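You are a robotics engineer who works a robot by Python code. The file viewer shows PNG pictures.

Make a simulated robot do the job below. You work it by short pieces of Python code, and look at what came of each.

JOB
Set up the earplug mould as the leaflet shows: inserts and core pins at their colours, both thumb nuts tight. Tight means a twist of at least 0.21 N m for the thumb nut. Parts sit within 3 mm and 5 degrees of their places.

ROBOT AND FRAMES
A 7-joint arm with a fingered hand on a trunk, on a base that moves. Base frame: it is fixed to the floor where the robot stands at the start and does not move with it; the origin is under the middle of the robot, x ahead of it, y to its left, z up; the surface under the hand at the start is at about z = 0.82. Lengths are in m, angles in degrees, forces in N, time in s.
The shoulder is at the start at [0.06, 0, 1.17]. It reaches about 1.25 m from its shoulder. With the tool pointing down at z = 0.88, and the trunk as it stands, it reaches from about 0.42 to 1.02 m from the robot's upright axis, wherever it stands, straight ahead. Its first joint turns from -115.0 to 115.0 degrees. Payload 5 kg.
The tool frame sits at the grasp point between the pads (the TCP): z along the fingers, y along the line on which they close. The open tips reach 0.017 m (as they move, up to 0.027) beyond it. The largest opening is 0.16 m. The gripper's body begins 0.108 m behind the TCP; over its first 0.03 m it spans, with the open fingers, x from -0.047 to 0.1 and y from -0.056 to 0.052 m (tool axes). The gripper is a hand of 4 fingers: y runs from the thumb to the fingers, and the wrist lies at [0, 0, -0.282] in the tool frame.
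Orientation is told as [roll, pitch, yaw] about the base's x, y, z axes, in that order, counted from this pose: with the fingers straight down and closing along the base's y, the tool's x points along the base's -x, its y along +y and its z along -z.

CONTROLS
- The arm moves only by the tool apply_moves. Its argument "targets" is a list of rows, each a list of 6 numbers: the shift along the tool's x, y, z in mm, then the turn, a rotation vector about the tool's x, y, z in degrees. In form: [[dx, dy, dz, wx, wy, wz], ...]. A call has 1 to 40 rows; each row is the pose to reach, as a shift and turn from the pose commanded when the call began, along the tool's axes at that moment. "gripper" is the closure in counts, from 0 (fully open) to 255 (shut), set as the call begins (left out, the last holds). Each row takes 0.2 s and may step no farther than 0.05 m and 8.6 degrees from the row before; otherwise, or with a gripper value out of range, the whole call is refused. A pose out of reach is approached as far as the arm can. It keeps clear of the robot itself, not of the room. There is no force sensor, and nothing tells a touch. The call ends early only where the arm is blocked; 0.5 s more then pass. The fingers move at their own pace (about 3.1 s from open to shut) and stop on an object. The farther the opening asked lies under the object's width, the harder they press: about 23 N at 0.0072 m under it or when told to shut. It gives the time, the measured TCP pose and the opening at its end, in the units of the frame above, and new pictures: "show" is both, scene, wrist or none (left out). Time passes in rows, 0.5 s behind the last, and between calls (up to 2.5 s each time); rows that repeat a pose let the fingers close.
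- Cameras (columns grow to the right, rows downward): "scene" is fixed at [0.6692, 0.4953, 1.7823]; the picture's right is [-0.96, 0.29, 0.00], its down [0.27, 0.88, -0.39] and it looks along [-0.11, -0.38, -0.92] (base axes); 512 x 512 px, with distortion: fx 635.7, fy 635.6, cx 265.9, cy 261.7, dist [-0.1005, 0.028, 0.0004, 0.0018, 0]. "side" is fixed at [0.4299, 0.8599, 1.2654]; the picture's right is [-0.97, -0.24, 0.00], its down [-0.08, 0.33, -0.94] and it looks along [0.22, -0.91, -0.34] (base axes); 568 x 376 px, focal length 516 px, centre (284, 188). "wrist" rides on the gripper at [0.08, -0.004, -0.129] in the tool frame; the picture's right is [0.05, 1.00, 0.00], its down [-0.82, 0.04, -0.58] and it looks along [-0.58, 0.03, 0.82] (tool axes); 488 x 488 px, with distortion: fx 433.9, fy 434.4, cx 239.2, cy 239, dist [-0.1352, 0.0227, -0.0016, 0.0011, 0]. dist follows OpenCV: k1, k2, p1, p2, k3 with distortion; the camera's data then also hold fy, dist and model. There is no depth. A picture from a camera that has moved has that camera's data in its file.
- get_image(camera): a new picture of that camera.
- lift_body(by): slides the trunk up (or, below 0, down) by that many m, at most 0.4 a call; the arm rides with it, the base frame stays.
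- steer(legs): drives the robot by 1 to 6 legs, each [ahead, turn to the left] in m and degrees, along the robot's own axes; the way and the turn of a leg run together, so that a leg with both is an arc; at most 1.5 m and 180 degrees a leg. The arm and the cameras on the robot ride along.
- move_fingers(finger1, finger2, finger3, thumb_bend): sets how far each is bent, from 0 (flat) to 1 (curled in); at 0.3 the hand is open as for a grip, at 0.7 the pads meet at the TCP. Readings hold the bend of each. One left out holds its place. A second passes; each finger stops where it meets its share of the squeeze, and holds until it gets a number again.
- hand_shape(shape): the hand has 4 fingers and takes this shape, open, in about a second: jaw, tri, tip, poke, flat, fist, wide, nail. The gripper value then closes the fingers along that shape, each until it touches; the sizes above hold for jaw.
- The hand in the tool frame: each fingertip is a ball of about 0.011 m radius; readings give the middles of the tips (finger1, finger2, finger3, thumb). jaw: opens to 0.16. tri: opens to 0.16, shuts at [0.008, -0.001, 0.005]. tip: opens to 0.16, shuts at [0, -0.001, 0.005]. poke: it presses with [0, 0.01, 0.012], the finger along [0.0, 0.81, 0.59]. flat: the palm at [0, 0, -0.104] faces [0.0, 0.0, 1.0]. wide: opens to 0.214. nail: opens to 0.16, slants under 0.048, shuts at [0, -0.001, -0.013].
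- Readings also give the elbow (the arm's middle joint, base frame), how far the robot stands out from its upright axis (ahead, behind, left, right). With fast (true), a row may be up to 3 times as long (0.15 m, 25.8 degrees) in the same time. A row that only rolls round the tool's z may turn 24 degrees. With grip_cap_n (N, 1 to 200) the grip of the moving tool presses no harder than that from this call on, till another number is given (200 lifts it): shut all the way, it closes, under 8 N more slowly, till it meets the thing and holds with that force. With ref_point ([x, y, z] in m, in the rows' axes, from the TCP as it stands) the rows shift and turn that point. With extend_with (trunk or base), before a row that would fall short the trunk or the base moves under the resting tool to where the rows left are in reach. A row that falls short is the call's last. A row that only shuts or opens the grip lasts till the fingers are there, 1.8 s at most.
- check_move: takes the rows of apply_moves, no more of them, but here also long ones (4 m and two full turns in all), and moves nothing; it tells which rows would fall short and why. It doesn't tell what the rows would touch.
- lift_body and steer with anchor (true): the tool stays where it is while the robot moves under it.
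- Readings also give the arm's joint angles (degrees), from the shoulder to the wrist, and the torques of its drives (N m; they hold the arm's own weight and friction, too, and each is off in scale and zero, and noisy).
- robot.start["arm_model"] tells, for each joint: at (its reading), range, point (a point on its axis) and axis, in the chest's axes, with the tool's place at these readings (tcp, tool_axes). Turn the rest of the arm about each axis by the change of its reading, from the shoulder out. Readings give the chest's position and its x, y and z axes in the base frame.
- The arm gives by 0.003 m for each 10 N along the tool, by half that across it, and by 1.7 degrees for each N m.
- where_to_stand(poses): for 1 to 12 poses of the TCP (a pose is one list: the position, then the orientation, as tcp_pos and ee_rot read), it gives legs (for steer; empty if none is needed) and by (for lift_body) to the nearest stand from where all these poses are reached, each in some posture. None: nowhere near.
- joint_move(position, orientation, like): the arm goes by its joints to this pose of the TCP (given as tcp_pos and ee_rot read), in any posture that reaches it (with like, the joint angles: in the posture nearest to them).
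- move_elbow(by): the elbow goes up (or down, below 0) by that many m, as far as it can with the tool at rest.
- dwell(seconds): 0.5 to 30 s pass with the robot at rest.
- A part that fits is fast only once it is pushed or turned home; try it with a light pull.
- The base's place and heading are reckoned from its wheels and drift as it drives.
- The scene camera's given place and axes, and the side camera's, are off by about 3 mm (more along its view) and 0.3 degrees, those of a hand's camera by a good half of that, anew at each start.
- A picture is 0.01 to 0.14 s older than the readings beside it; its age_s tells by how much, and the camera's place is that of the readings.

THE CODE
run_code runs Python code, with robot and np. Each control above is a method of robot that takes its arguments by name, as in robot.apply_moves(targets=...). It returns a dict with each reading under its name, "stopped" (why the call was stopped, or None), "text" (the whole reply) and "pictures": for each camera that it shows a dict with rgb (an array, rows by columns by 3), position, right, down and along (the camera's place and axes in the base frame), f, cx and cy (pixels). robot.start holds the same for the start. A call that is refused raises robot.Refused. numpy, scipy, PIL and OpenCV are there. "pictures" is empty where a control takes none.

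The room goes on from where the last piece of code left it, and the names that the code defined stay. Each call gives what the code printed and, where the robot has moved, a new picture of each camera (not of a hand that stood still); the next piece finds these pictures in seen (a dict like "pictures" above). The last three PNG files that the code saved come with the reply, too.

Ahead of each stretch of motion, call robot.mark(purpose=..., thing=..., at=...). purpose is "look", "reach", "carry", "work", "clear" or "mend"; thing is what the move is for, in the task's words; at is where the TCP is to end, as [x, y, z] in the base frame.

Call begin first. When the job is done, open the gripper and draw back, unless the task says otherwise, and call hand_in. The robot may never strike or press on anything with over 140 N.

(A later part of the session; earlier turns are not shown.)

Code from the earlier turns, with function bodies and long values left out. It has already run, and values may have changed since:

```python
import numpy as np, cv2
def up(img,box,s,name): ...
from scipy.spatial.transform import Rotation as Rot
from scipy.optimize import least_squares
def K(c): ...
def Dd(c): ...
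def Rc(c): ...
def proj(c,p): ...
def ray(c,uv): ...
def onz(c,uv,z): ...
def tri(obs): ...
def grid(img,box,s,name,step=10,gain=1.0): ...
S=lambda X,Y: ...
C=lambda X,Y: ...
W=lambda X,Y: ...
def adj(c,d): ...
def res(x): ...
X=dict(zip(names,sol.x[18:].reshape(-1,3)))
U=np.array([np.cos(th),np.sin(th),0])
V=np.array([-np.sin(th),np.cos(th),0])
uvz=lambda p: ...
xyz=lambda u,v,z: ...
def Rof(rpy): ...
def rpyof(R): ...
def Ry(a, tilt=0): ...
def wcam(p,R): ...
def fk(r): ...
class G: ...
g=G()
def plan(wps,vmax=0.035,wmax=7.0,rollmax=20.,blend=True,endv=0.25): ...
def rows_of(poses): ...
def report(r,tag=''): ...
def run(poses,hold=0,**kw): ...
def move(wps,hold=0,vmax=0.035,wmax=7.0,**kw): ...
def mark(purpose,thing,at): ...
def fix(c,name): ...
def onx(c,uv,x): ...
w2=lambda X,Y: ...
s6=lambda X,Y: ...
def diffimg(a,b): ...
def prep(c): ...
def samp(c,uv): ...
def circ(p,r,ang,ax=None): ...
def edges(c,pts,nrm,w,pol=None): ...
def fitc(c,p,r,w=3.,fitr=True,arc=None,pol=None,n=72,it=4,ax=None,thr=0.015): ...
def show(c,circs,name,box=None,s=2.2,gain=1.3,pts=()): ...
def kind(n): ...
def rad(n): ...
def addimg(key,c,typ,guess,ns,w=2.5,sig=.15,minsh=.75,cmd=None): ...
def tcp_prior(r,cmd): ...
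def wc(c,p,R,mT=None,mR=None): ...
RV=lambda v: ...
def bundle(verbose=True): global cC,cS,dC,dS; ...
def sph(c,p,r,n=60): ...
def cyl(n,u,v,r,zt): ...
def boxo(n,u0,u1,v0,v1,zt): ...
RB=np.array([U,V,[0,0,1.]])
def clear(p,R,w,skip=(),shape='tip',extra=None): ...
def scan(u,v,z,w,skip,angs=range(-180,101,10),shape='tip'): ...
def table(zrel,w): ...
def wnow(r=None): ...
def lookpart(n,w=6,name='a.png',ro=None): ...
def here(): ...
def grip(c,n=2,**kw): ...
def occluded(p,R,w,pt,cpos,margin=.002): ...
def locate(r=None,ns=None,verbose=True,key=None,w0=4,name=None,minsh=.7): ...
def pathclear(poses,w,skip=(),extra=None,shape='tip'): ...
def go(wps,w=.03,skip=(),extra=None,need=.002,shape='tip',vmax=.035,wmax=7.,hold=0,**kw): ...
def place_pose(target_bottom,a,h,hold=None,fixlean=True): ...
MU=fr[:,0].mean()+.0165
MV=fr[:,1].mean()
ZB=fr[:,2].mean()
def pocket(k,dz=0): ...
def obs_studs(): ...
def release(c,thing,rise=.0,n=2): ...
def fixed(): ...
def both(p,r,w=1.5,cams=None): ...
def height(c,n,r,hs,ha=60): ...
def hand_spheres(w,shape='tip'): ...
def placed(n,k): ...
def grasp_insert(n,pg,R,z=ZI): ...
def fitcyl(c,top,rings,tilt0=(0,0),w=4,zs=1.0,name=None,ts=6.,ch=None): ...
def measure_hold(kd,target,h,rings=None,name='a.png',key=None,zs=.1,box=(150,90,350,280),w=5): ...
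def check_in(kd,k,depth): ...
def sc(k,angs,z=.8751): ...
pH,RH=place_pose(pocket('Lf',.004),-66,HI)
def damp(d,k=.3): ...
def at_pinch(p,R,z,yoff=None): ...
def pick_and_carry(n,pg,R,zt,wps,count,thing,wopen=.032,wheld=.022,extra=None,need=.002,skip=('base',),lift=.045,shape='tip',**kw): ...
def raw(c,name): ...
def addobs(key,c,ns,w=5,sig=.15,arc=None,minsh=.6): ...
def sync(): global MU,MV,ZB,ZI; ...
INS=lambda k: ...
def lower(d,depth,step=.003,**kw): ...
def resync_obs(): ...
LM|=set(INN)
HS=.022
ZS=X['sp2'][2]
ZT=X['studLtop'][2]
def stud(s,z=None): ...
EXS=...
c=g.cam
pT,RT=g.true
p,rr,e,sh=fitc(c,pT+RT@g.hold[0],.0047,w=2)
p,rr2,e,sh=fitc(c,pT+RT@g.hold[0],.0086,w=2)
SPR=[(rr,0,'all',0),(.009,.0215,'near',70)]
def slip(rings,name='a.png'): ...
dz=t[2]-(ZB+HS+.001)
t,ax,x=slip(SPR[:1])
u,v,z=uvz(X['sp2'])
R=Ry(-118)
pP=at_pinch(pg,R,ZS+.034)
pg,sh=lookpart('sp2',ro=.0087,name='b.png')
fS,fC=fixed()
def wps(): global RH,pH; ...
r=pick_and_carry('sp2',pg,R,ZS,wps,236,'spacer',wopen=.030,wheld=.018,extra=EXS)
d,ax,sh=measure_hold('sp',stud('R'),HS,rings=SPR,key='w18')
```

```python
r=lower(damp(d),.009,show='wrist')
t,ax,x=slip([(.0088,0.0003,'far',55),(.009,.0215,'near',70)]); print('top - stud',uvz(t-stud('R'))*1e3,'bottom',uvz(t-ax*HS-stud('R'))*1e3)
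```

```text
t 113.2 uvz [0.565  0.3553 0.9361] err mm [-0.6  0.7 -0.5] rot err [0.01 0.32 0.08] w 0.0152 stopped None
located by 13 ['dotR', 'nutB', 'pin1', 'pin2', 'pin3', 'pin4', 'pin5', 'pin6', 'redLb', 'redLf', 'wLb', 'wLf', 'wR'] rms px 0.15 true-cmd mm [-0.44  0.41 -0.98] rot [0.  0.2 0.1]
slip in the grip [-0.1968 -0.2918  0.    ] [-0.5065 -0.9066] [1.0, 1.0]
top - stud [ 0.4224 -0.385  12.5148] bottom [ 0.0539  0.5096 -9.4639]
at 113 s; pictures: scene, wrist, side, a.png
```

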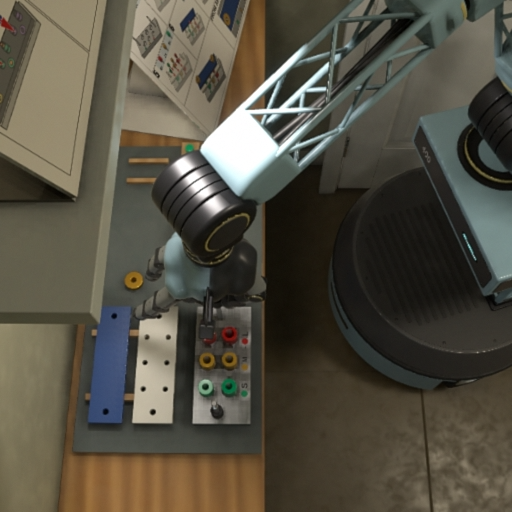

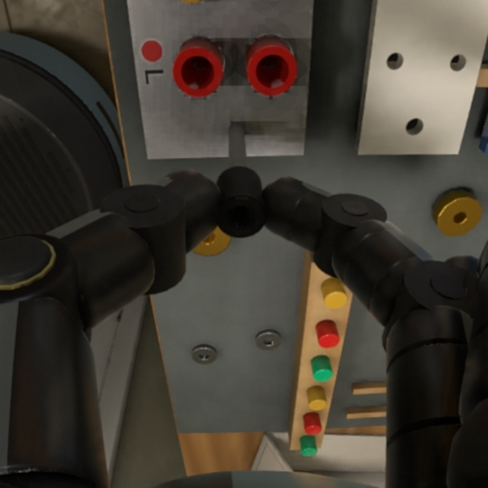

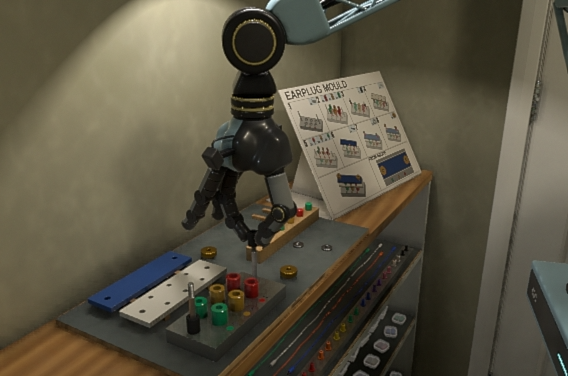

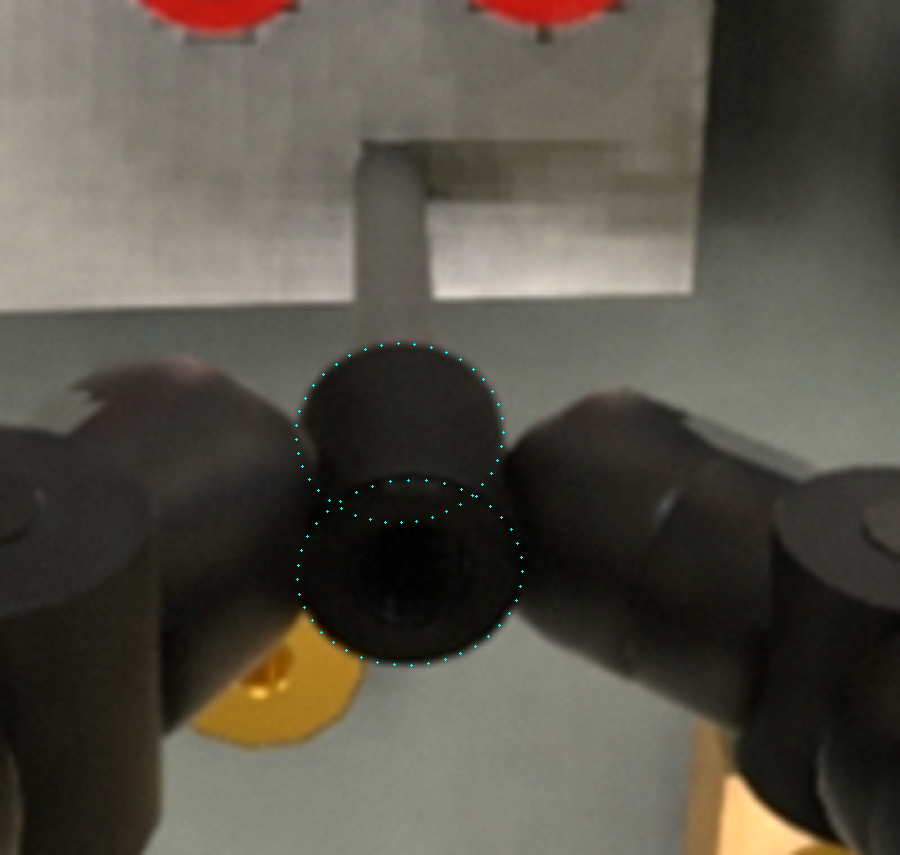

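```python
dz=t[2]-(ZB+HS+.001)
r=move([(g.p-.0002*U-[0,0,dz],g.R)],vmax=.012,show='wrist')
t,ax,x=slip([(.009,.0215,'near',70)]); print('top - seat',uvz(t-stud('R',ZB+HS))*1e3)
assert abs(t[2]-ZB-HS)<.0025
cyl('spR',MU,MV-.074,.009,ZB+.022)
mark('clear','spacer',g.p+[0,0,.08])
r=run([(g.p-[0,0,.0006],g.R)]*2,gripper=209)
r=go([(g.p+[0,0,.06],g.R,.025),(xyz(.58,.37,.955),Ry(-82))],w=.028,skip=('base','spR'),wmax=8)
WC=(X['wL']+X['wR'])/2; print('white centre',uvz(WC),uvz(X['wL']-X['wR']))
mark('reach','white plate',WC-.015*U)
r=robot.hand_shape(shape='wide'); report(r); print(r['fingertips'],r['bend'])
u,v,z=uvz(WC)
r=move([(xyz(u-.025,v-.01,.945),Ry(-15)),(xyz(u-.015,v,.925),Ry(0)),(xyz(u-.015,v,.885),Ry(0),.02)],wmax=8,gripper=22,show='wrist',hold=1); print(r['fingertips'],r['bend'])
pT,RT,c=locate(key='w19')
show(c,g.out,'b.png',None,2.2,1.8);
```

```text
t 114.9 uvz [0.5647 0.3549 0.8744] err mm [-0.7  0.3 -0.2] rot err [-0.02  0.22  0.08] w 0.0153 stopped None
located by 10 ['dotR', 'nutF', 'pin1', 'pin2', 'pin3', 'redLb', 'redLf', 'studRtop', 'wLf', 'wR'] rms px 0.31 true-cmd mm [-0.21  0.32 -0.5 ] rot [0.07 0.21 0.07]
slip in the grip [-0.1514  0.3639 -0.0002] [-0.3408  1.872 ] [1.0]
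top - seat [0.5045 0.1874 1.4797]
 t 116.6 uvz [0.5647 0.3551 0.8743] err mm [-0.7  0.5  0.3] rot err [-0.02  0.22  0.08] w 0.0299 stopped None
clearance 9.1 mm to inLf at row 0 of 5
 t 118.1 uvz [0.5794 0.3712 0.9556] err mm [-0.6  1.2  0.6] rot err [ 0.21  0.07 -0.22] w 0.03 stopped None
white centre [0.6595 0.4274 0.8486] [0.0001 0.1481 0.    ]
 t 119.0 uvz [0.5798 0.3709 0.9551] err mm [-0.2  0.9  0.1] rot err [ 0.21  0.07 -0.32] w 0.1682 stopped None
[[0.0298, 0.1195, -0.0108], [-0.0001, 0.1115, -0.0065], [-0.0294, 0.1177, -0.0121], [0.0003, -0.1152, -0.0118]] [0.07, 0.14, 0.08, 0.34]
 t 122.3 uvz [0.645  0.4274 0.8863] err mm [0.6 0.1 1.3] rot err [0.03 0.1  0.08] w 0.1971 stopped None
[[0.0304, 0.1086, -0.0063], [-0.0003, 0.1082, -0.0047], [-0.0294, 0.1088, -0.0051], [0.0006, -0.1101, -0.0082]] [0.17, 0.17, 0.16, 0.0]
located by 11 ['bL', 'bR', 'grnSb', 'wL', 'wLb', 'wLf', 'wMb', 'wMf', 'wR', 'wSb', 'wSf'] rms px 0.08 true-cmd mm [ 0.04  0.   -0.03] rot [-0.05  0.15  0.05]
at 122 s; pictures: scene, wrist, side, a.png, b.png
```

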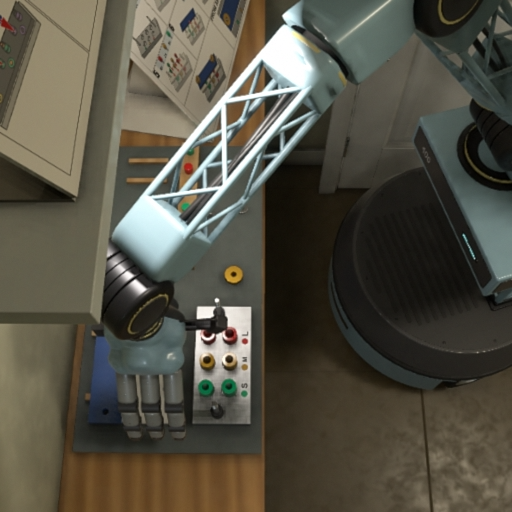

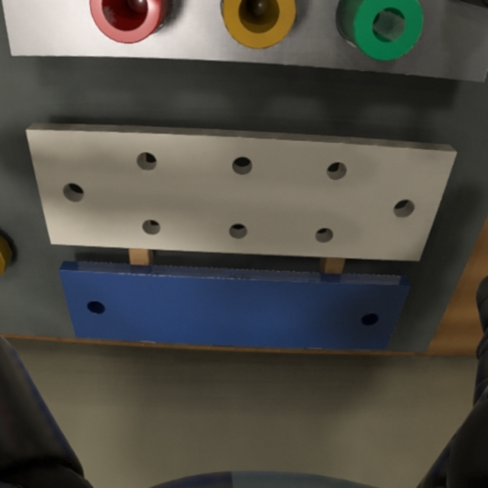

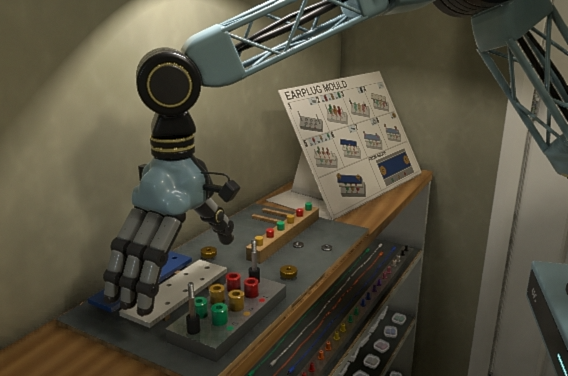

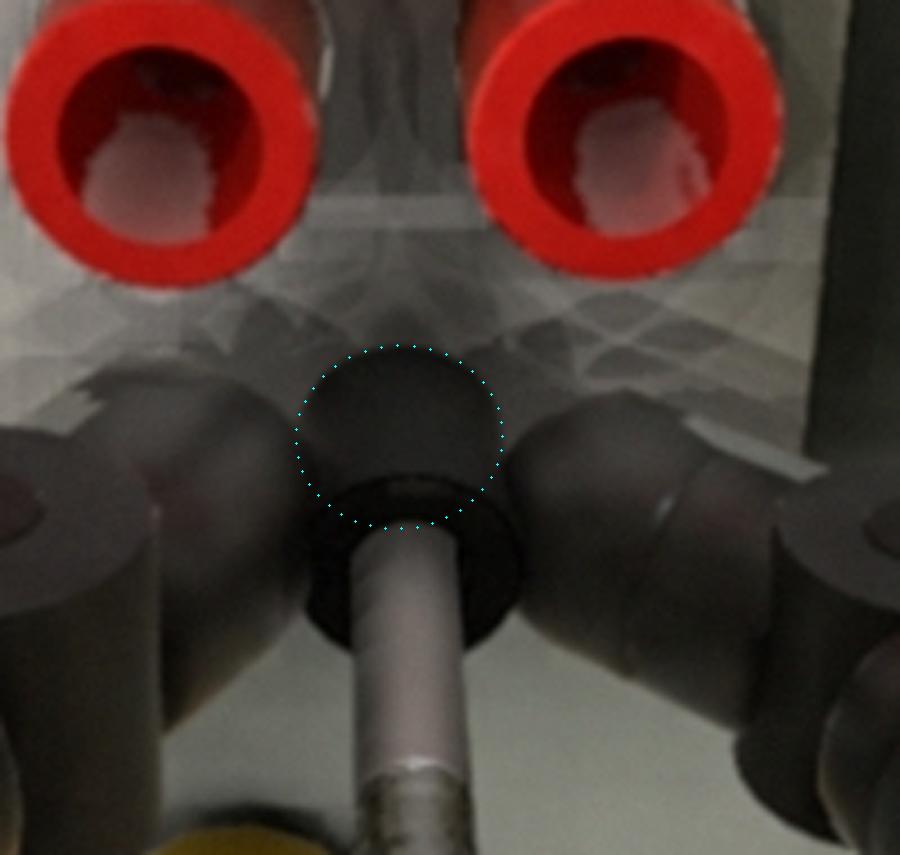

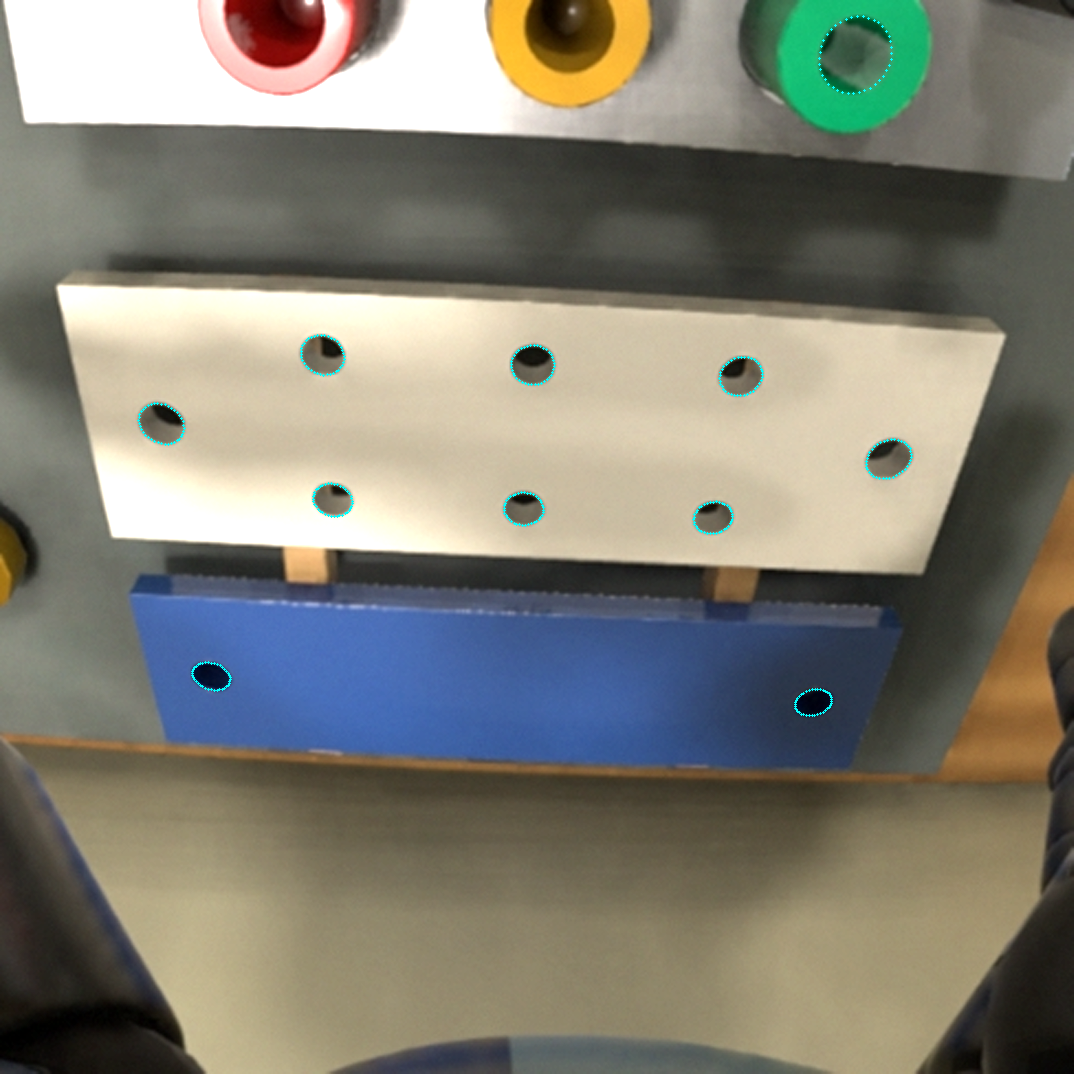

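```python
ZW=WC[2]
for nme,pts_ in(('white',((57,284),(1004,335),(923,574),(111,537))),('blue',((131,593),(902,631),(851,767),(164,742)))):
    print(nme,[np.round(uvz(onz(c,w2(*p),ZW))[:2],4).tolist() for p in pts_])
for nme,top,bot in(('white',(530,304),(530,290)),('blue',(515,614),(515,594))):
    p=onz(c,w2(*top),ZW)
    print(nme,[(h,np.round((proj(c,p-[0,0,h*1e-3])+.5)*2.2,1).tolist()) for h in(6,8,10)],bot)
fS,fC=fixed()
show(fS,[],'a.png',(90,130,260,330),5.5,1.8,pts=[pT+RT@np.array(f) for f in r['fingertips']]+[pT+RT@np.array([0,-.074,-.044]),pT+RT@np.array([0,.074,-.044])])
show(fS,[],'b.png',(150,230,300,360),7,1.3)
pM,RM=pT,RT
print('thumb edge',[onx(c,w2(*p),0) for p in((5,740),(90,880),(185,1040))],'finger',[onx(c,w2(*p),0) for p in((1048,650),(1050,780),(1030,890),(925,1070))])
```

```text
white [[0.6301, 0.3375], [0.6306, 0.5171], [0.6885, 0.5176], [0.6884, 0.337]]
blue [[0.7041, 0.3385], [0.7054, 0.5177], [0.7533, 0.518], [0.7544, 0.3372]]
white [(6, [530.0, 291.9]), (8, [530.1, 288.0]), (10, [530.1, 284.2])] (530, 290)
blue [(6, [515.4, 597.2]), (8, [515.5, 591.7]), (10, [515.6, 586.4])] (515, 594)
thumb edge [array([ 0.    , -0.0591, -0.0602]), array([ 0.    , -0.0431, -0.077 ]), array([ 0.    , -0.0297, -0.092 ])] finger [array([ 0.    ,  0.0692, -0.038 ]), array([ 0.    ,  0.0594, -0.0605]), array([ 0.    ,  0.0507, -0.0751]), array([ 0.    ,  0.0337, -0.0933])]
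at 122 s; pictures: a.png, b.png
```

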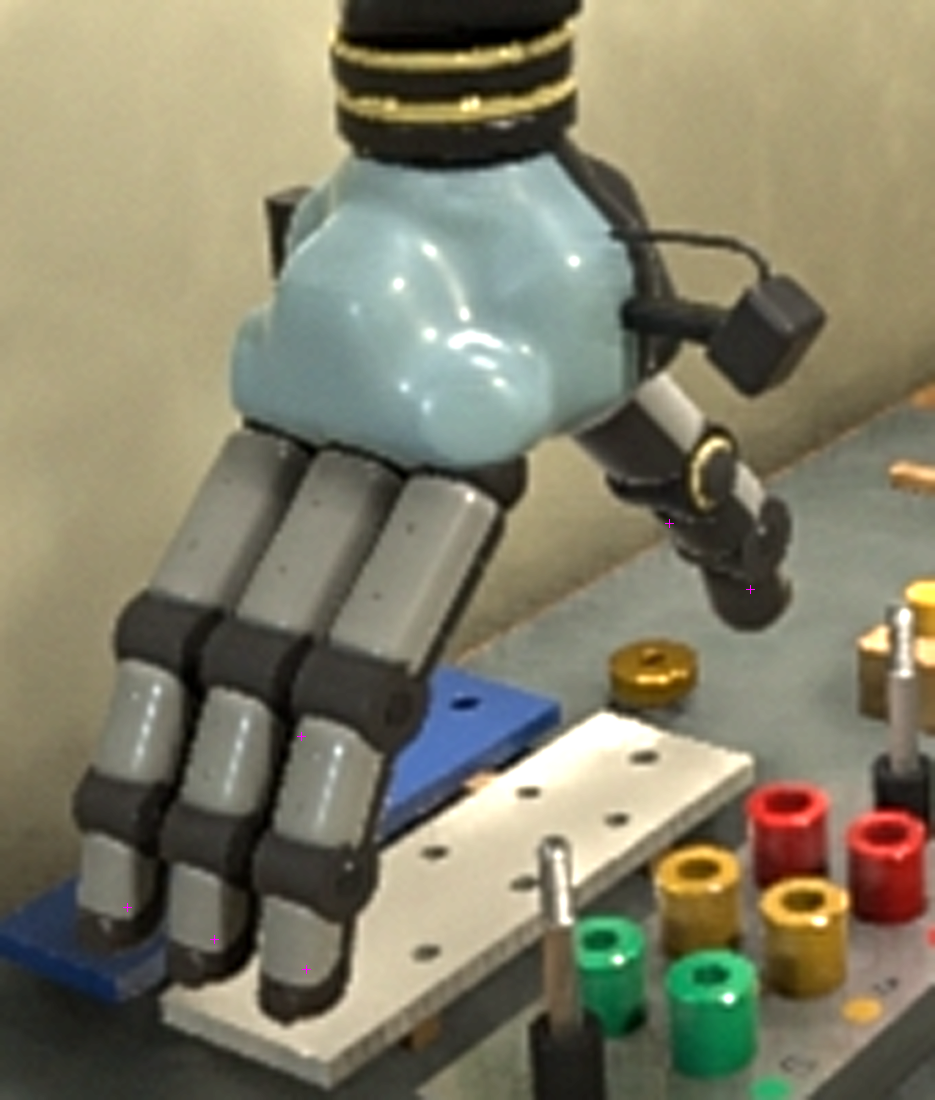

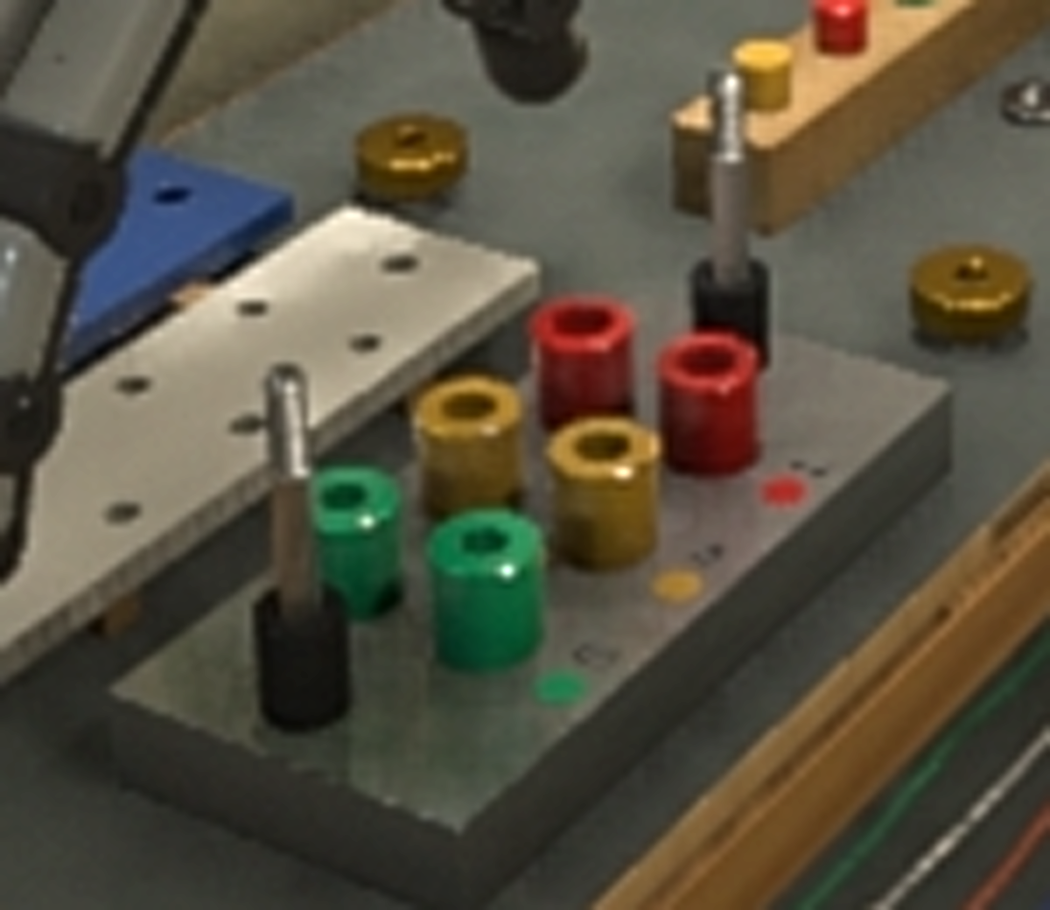

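```python
R=Ry(-1.7); pG=WC-.018*U; pG[2]=.8450
r=move([(pG+[0,0,.02],R),(pG,R,.012)],vmax=.02)
mark('carry','white plate',stud('R',ZB+.029)+.074*V-.018*U)
r=run([here(),here(),here()]+[(pG+[0,0,z],R) for z in(.003,.008,.015,.022)],gripper=50,show='wrist'); print(r['fingertips'],r['bend'])
WH=['wR','wL','wLb','wLf','wMb','wMf','wSb','wSf']
LM-=set(WH); LM-={'studLtop','studRtop'}
WLOC={'wR':(0,-.074),'wL':(0,.074),'wLb':(.0165,-.04),'wLf':(-.0165,-.04),'wMb':(.0165,0),'wMf':(-.0165,0),'wSb':(.0165,.04),'wSf':(-.0165,.04)}
def fitplate(c,p0,R0_,loc,w=5,extra=None):
    """6-dof pose of a plate's top face from its holes; axes of R: across, along, up"""
    p,Rp=p0.copy(),R0_.copy()
    for ww in(w,2):
        ob=[]
        for n,(a,b) in loc.items():
            q=p+Rp@np.array([a,b,0]); uv=proj(c,q)
            if not(8<uv[0]<480 and 8<uv[1]<480): continue
            pp,rr,e,sh=fitc(c,q,rad(n),w=ww,ax=Rp[:,2])
            if sh>.55 and abs(rr-rad(n))<.0006: ob.append((n,np.array([a,b,0]),proj(c,pp)))
        Ls=np.array([o[1] for o in ob]); uv=np.array([o[2] for o in ob])
        f=lambda x:np.r_[((proj(c,p0+x[:3]*1e-3+Ls@(RV(x[3:]*1e-3)@R0_).T)-uv)/.15).ravel(),x[:3]/3,x[3:]/30]
        so=least_squares(f,np.zeros(6),loss='soft_l1'); p=p0+so.x[:3]*1e-3; Rp=RV(so.x[3:]*1e-3)@R0_
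    print('plate by',[o[0] for o in ob],'rms',np.sqrt(np.mean(so.fun[:-6]**2))*.15,'tilt about u,v,z',np.round(Rot.from_matrix(RB@Rp).as_rotvec(degrees=True),2))
    g.pl=[(p+Rp@np.array([a,b,0]),rad(n),(255,0,255),Rp[:,2]) for n,(a,b) in loc.items()]
    return p,Rp
pT,RT,c=locate()
p,Rp=fitplate(c,WC+[0,0,.022],RB.T,WLOC,w=6); print(uvz(p-WC)*1e3,'in tool',RT.T@(p-pT)*1e3)
show(c,g.out+g.pl,'a.png',None,2.2,1.5);
```

```text
t 123.6 uvz [0.6418 0.4289 0.8454] err mm [0.3 1.5 0.4] rot err [-0.06  0.13  0.08] w 0.1971 stopped None
 t 126.3 uvz [0.6409 0.4287 0.8676] err mm [-0.5  1.3  0.6] rot err [-0.06  0.13  0.08] w 0.1757 stopped None
[[0.0302, 0.0943, 0.0045], [0.0002, 0.0976, 0.0019], [-0.0295, 0.0987, 0.0028], [0.0004, -0.1024, -0.0016]] [0.27, 0.24, 0.24, 0.16]
located by 5 ['bL', 'bR', 'grnSb', 'redLb', 'yelMb'] rms px 0.15 true-cmd mm [-0.28  0.17 -0.56] rot [-0.08  0.17  0.15]
plate by ['wR', 'wL', 'wLb', 'wLf', 'wMb', 'wMf', 'wSb', 'wSf'] rms 0.23134273265902916 tilt about u,v,z [-0.01  1.61 -0.32]
[ 0.0176 -1.8398 18.4355] in tool [-18.34    -1.5121  -0.6251]
at 126 s; pictures: scene, wrist, side, a.png
```

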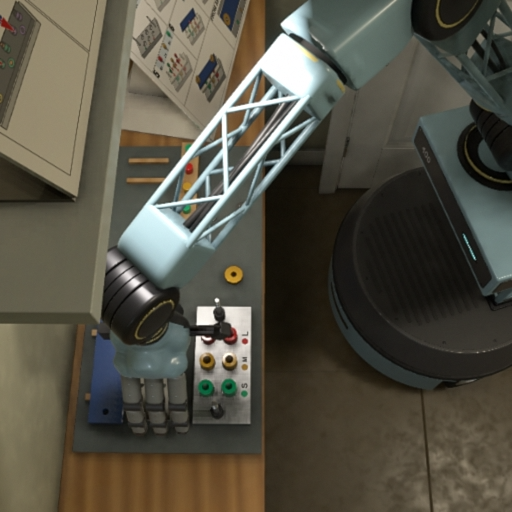

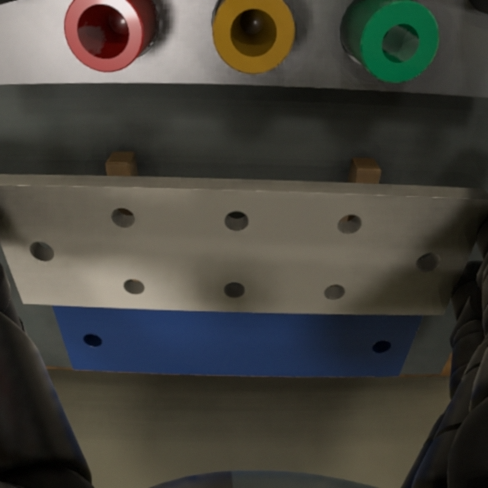

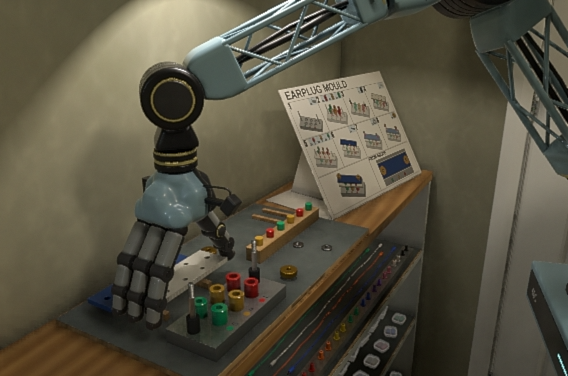

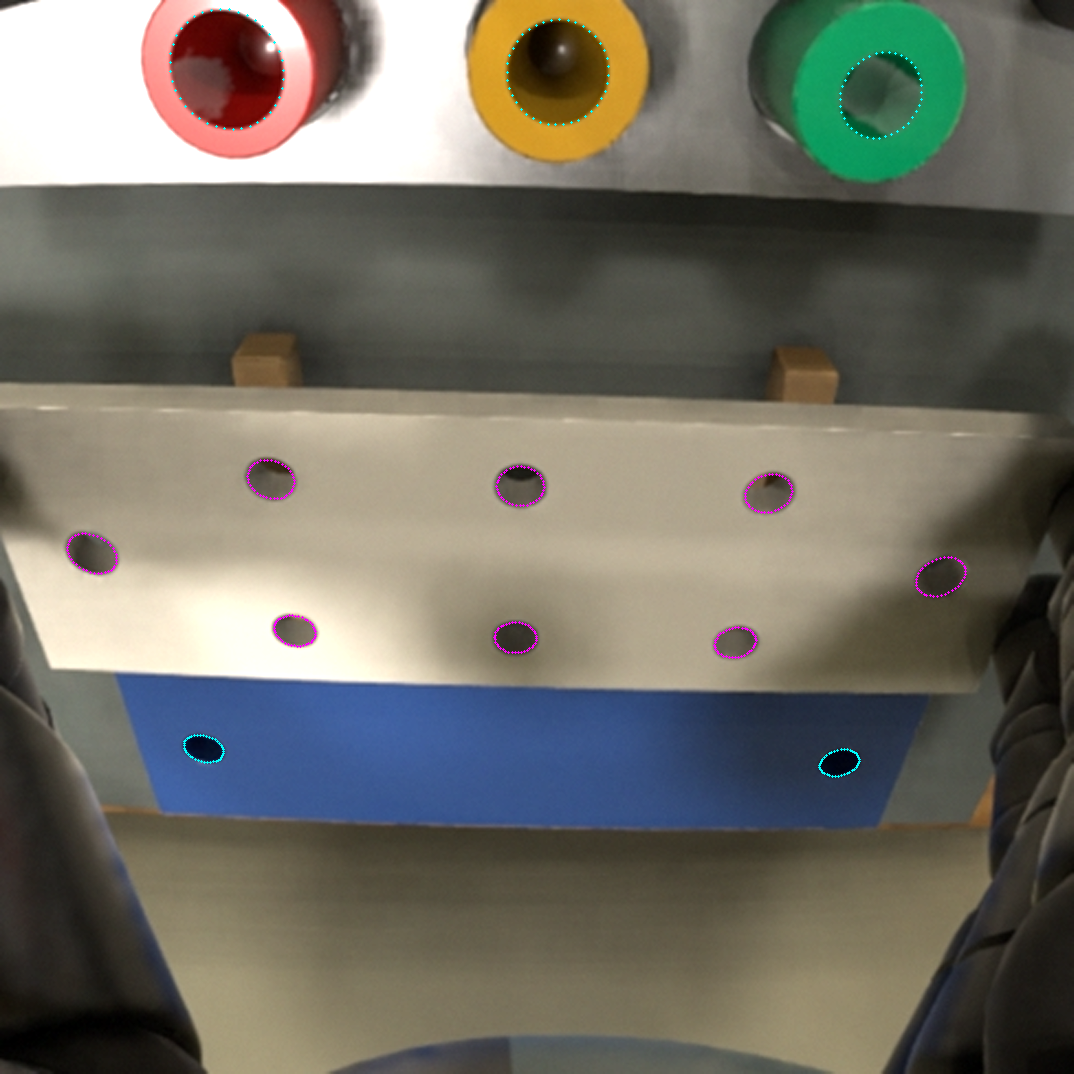

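```python
c2=wc(robot.get_image(camera='wrist')['pictures']['wrist'],pT,RT)
p2,Rp2=fitplate(c2,p,Rp,WLOC,w=3); print(uvz(p2-p)*1e3)
print(np.abs(c2['rgb'].astype(int)-c['rgb']).mean())
fS,fC=fixed(); show(fS,[],'a.png',(100,200,260,340),6.5,1.8);
```

```text
plate by ['wR', 'wL', 'wLb', 'wLf', 'wMb', 'wMf', 'wSb', 'wSf'] rms 0.2120665455114629 tilt about u,v,z [-0.01  1.61 -0.32]
[ 0.0055  0.0015 -0.0082]
0.8296352906924662
at 126 s; pictures: a.png
```

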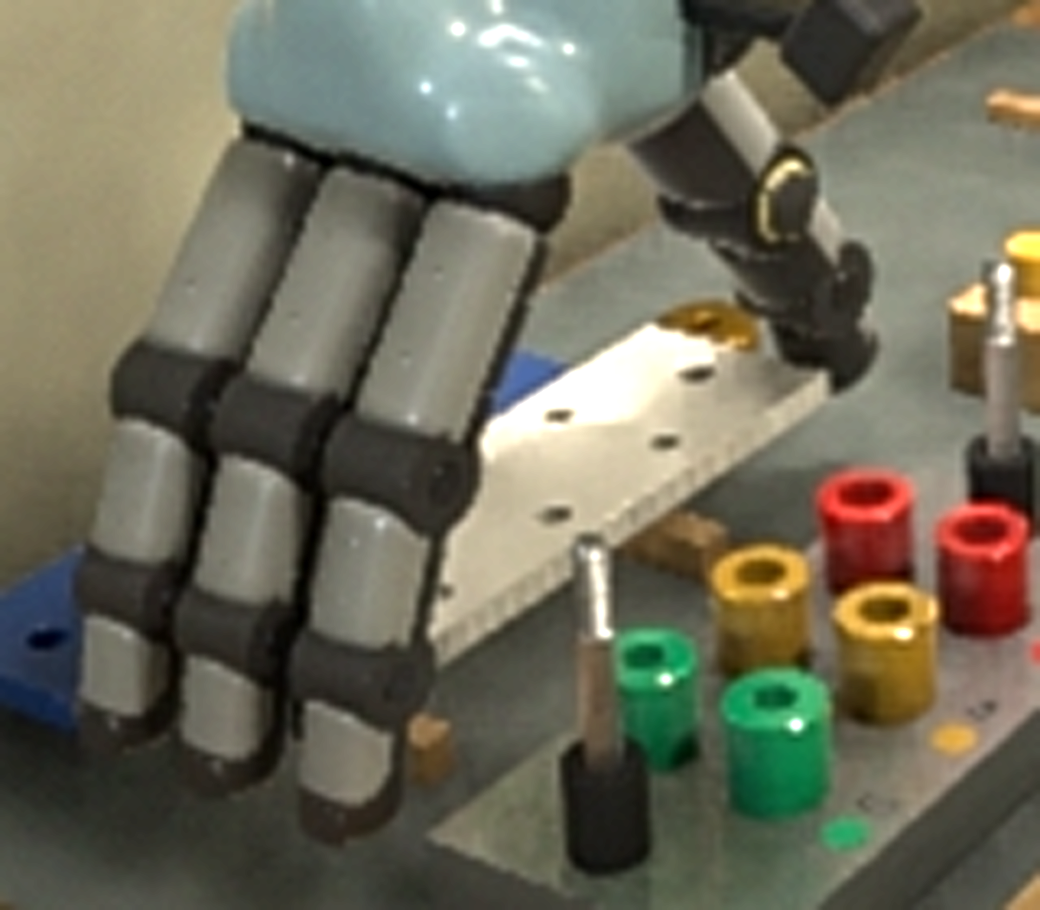

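```python
g.ph=(RT.T@(p-pT),RT.T@Rp); TW=.007
def plate_pose(ztop):
    R=RB.T@g.ph[1].T; return xyz(MU,MV,ztop)-R@g.ph[0],R
pH,RH=plate_pose(ZT+TW+.004)
mark('carry','white plate',plate_pose(ZB+.029)[0])
u,v,z=uvz(g.p)
r=move([(xyz(u-.005,v,.915),RH),(xyz(u-.035,v+.001,.943),RH),(pH+[0,0,.008]+.012*U,RH),(pH,RH,.01)],vmax=.02,hold=1,show='wrist'); print(r['fingertips'])
def measure_plate(loc,name='a.png',ns=None):
    pT,RT,c=locate(ns=ns); g.true=(pT,RT); g.cam=c; o=list(g.out)
    p,Rp=fitplate(c,pT+RT@g.ph[0],RT@g.ph[1],loc,w=4); new=(RT.T@(p-pT),RT.T@Rp)
    print('moved in the grip mm',np.round((new[0]-g.ph[0])*1e3,2),'deg',np.round(Rot.from_matrix(new[1]@g.ph[1].T).as_rotvec(degrees=True),2)); g.ph=new
    for s,b in(('R',-.074),('L',.074)): print('hole',s,'underside - stud top',uvz(p+Rp@np.array([0,b,-TW])-stud(s))*1e3)
    show(c,o+g.pl+[(stud(s,z),.004,(255,255,0)) for s in'RL' for z in(ZT-.001,ZT-.02,ZB+.022)],name,None,2.2,1.5); return p,Rp
p,Rp=measure_plate(WLOC,ns=['dotR','dotY','dotG','redLf','yelMf','grnSf','bL','bR','nutB'])
```

```text
t 128.7 uvz [0.5463 0.4295 0.9334] err mm [ 0.3 -0.6  0.4] rot err [ 0.07 -0.05  0.31] w 0.17 stopped None
[[0.0305, 0.0968, 0.0031], [0.0004, 0.0971, 0.0027], [-0.0303, 0.0958, 0.0023], [0.0006, -0.0994, 0.0013]]
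located by 9 ['bL', 'bR', 'dotG', 'dotR', 'dotY', 'grnSf', 'nutB', 'redLf', 'yelMf'] rms px 0.07 true-cmd mm [ 0.06  0.01 -0.2 ] rot [0.06 0.02 0.19]
Traceback (most recent call last):
  File "code57", line 15, in <module>
    p,Rp=measure_plate(WLOC,ns=['dotR','dotY','dotG','redLf','yelMf','grnSf','bL','bR','nutB'])
         ~~~~~~~~~~~~~^^^^^^^^^^^^^^^^^^^^^^^^^^^^^^^^^^^^^^^^^^^^^^^^^^^^^^^^^^^^^^^^^^^^^^^^^
  File "code57", line 11, in measure_plate
    p,Rp=fitplate(c,pT+RT@g.ph[0],RT@g.ph[1],loc,w=4); new=(RT.T@(p-pT),RT.T@Rp)
         ~~~~~~~~^^^^^^^^^^^^^^^^^^^^^^^^^^^^^^^^^^^^
  File "code55", line 21, in fitplate
    so=least_squares(f,np.zeros(6),loss='soft_l1'); p=p0+so.x[:3]*1e-3; Rp=RV(so.x[3:]*1e-3)@R0_
  File "code55", line 20, in <lambda>
    f=lambda x:np.r_[((proj(c,p0+x[:3]*1e-3+Ls@(RV(x[3:]*1e-3)@R0_).T)-uv)/.15).ravel(),x[:3]/3,x[3:]/30]
                                            ~~^~~~~~~~~~~~~~~~~~~~~~~
ValueError: matmul: Input operand 1 has a mismatch in its core dimension 0, with gufunc signature (n?,k),(k,m?)->(n?,m?) (size 3 is different from 0)
at 129 s; pictures: scene, wrist, side
```

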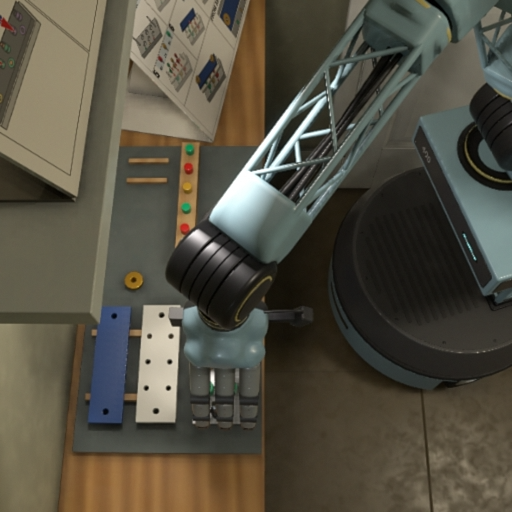

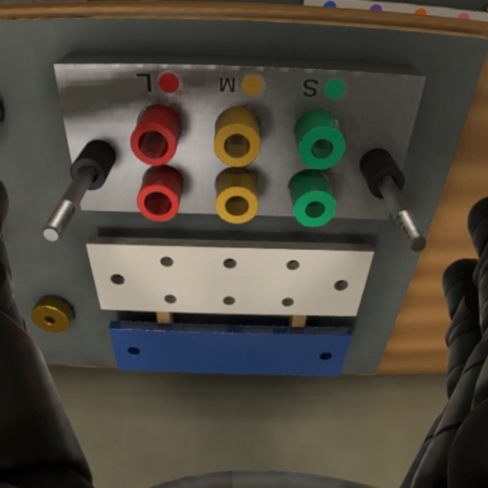

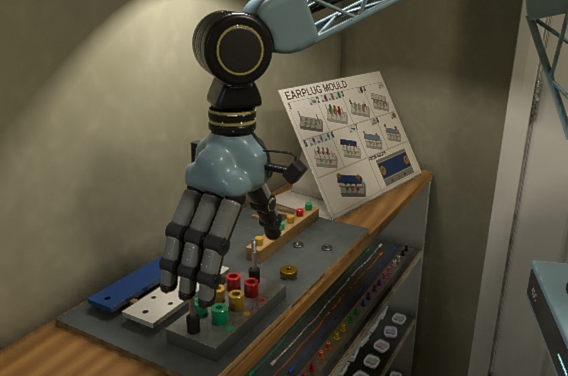

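```python
pT,RT,c=locate(ns=['dotR','dotY','dotG','redLf','yelMf','grnSf','redLb','yelMb','grnSb','nutB','studRtop','studLtop'],key='w20')
pW,RW=fitplate(c,WC-.006*U,RB.T,WLOC,w=8); print('white moved',uvz(pW-WC)*1e3,uvz(pW))
for n in('bL','bR'):
    p,rr,e,sh=fitc(c,X[n],rad(n),w=4); print(n,uvz(p-X[n])*1e3,sh)
show(c,g.out+g.pl,'a.png',(40,40,450,400),2.6,1.5)
fS,fC=fixed(); show(fC,[],'b.png',(80,290,270,440),5.5,1.);
```

```text
located by 12 ['dotG', 'dotR', 'dotY', 'grnSb', 'grnSf', 'nutB', 'redLb', 'redLf', 'studLtop', 'studRtop', 'yelMb', 'yelMf'] rms px 0.12 true-cmd mm [ 0.03 -0.09 -0.23] rot [ 0.11 -0.02  0.15]
plate by ['wR', 'wL', 'wLb', 'wLf', 'wMb', 'wMf', 'wSb', 'wSf'] rms 0.019417439144512667 tilt about u,v,z [ 0.06 -0.01  0.17]
white moved [-4.5539 -1.5397  0.3291] [0.6549 0.4259 0.8489]
bL [ 0.2707 -0.0999  0.    ] 1.0
bR [-0.0877 -0.1445  0.    ] 1.0
at 129 s; pictures: a.png, b.png
```

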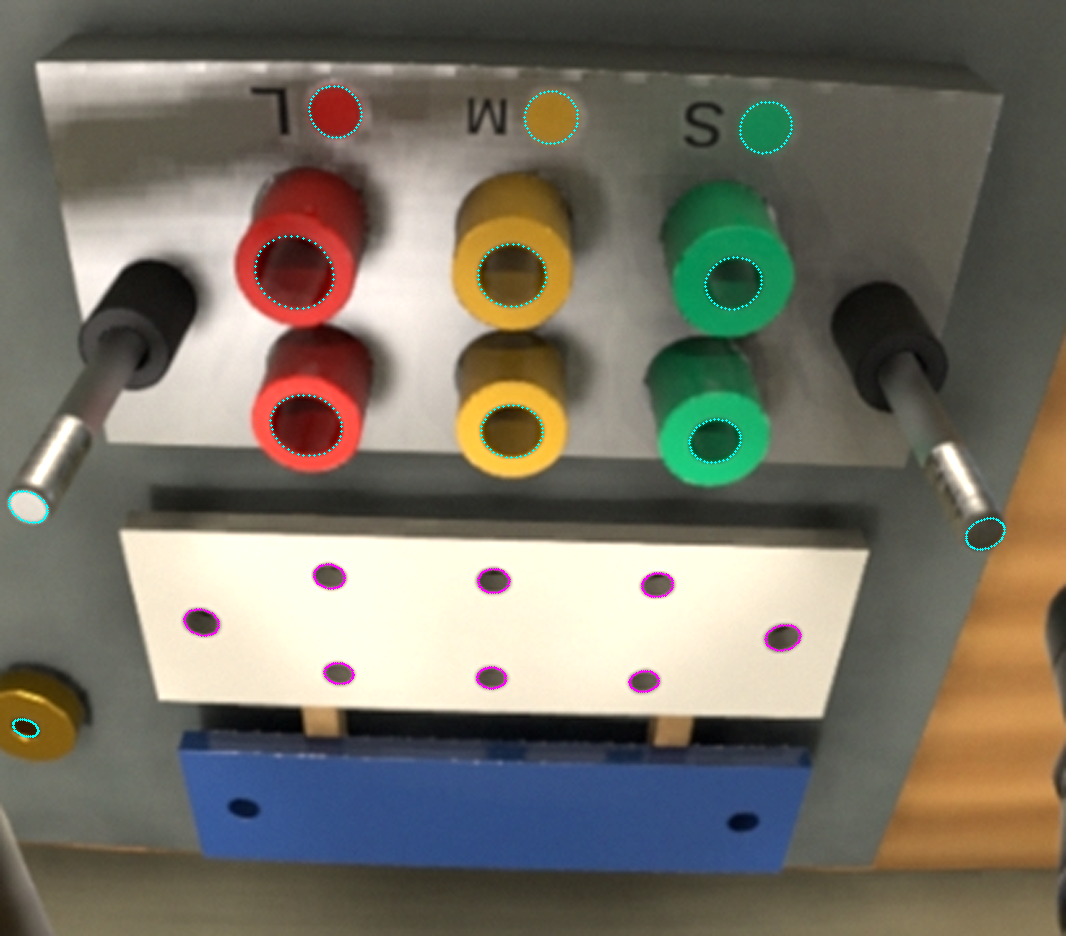

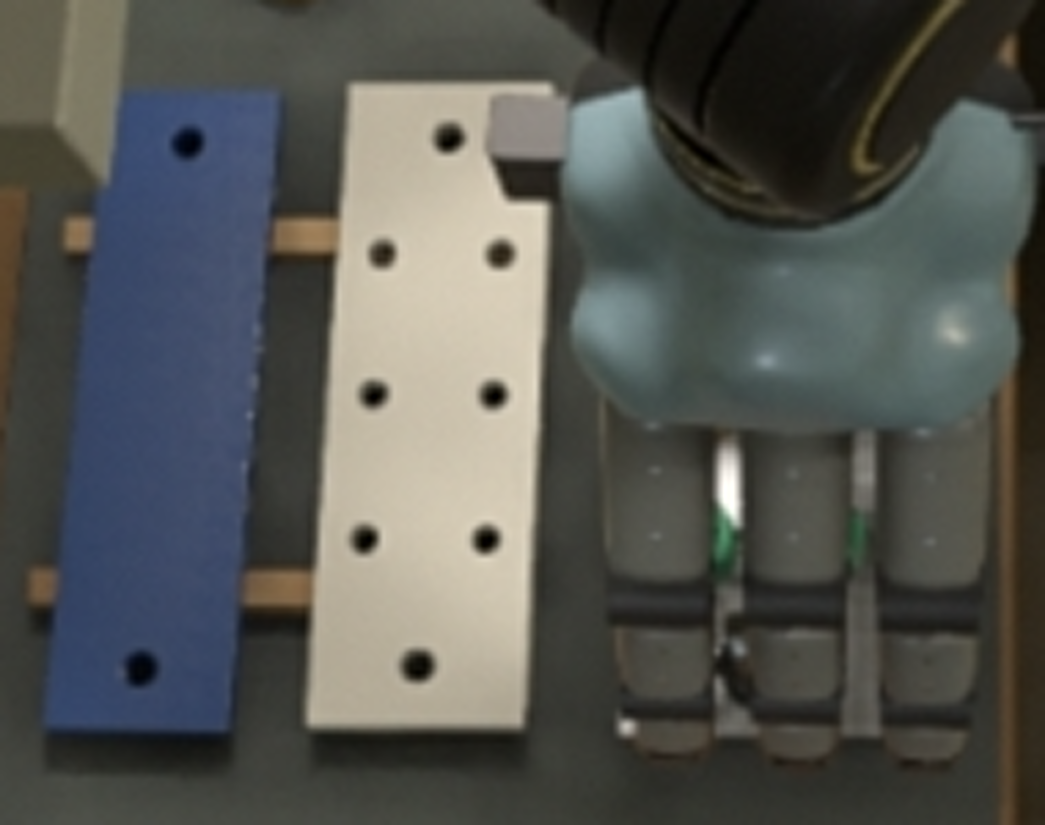

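```python
print('base back edge',[uvz(onz(c,(40+a/2.6-.5,40+b/2.6-.5),ZB)) for a,b in((107,441),(410,454),(620,459),(903,466))])
print('white edges',[uvz(onz(c,(40+a/2.6-.5,40+b/2.6-.5),ZW)) for a,b in((121,529),(867,549),(822,717),(160,700))])
print('blue front',[uvz(onz(c,(40+a/2.6-.5,40+b/2.6-.5),ZW)) for a,b in((180,748),(811,767))])
R=Ry(-90)
mark('mend','white plate',xyz(.657,.428,.85))
r=move([(xyz(.556,.43,.953),Ry(-6)),(xyz(.605,.429,.953),Ry(-55)),(xyz(.645,.428,.925),Ry(-86)),(xyz(.654,.428,.905),R),(xyz(.654,.428,.878),R,.02)],wmax=8,gripper=186,hold=1,show='wrist'); print(r['fingertips'],r['bend'])
for n in WH: X[n+'_old']=X[n].copy()
pT,RT,c=locate(ns=['redLb','yelMb','grnSb','nutB','pin1','pin2','pin3','studRtop','bR'])
ft=np.array(r['fingertips']); print([uvz(pT+RT@f) for f in ft])
show(c,g.out+[sph(c,pT+RT@ft[i],rr) for i,rr in((0,.011),(1,.011),(2,.011),(3,.0125))],'a.png',None,2.2,2.);
```

```text
base back edge [array([0.5996, 0.3382, 0.8507]), array([0.6009, 0.4065, 0.8507]), array([0.6006, 0.4532, 0.8507]), array([0.6   , 0.5176, 0.8507])]
white edges [array([0.6261, 0.3361, 0.8486]), array([0.6256, 0.5154, 0.8486]), array([0.684 , 0.5161, 0.8486]), array([0.6843, 0.336 , 0.8486])]
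blue front [array([0.7035, 0.3385, 0.8486]), array([0.7045, 0.5172, 0.8486])]
 t 132.2 uvz [0.6504 0.4286 0.8874] err mm [-3.6  0.6  9.4] rot err [0.75 2.18 0.08] w 0.0753 stopped None
[[0.0303, 0.0395, 0.0064], [-0.0004, 0.0402, 0.0065], [-0.0294, 0.0405, 0.0066], [-0.0001, -0.061, 0.0035]] [0.55, 0.55, 0.55, 0.48]
no landmarks
[array([0.6916, 0.4587, 0.8755]), array([0.6923, 0.428 , 0.8754]), array([0.6926, 0.399 , 0.8753]), array([0.5912, 0.4282, 0.8804])]
at 132 s; pictures: scene, wrist, side, a.png
```

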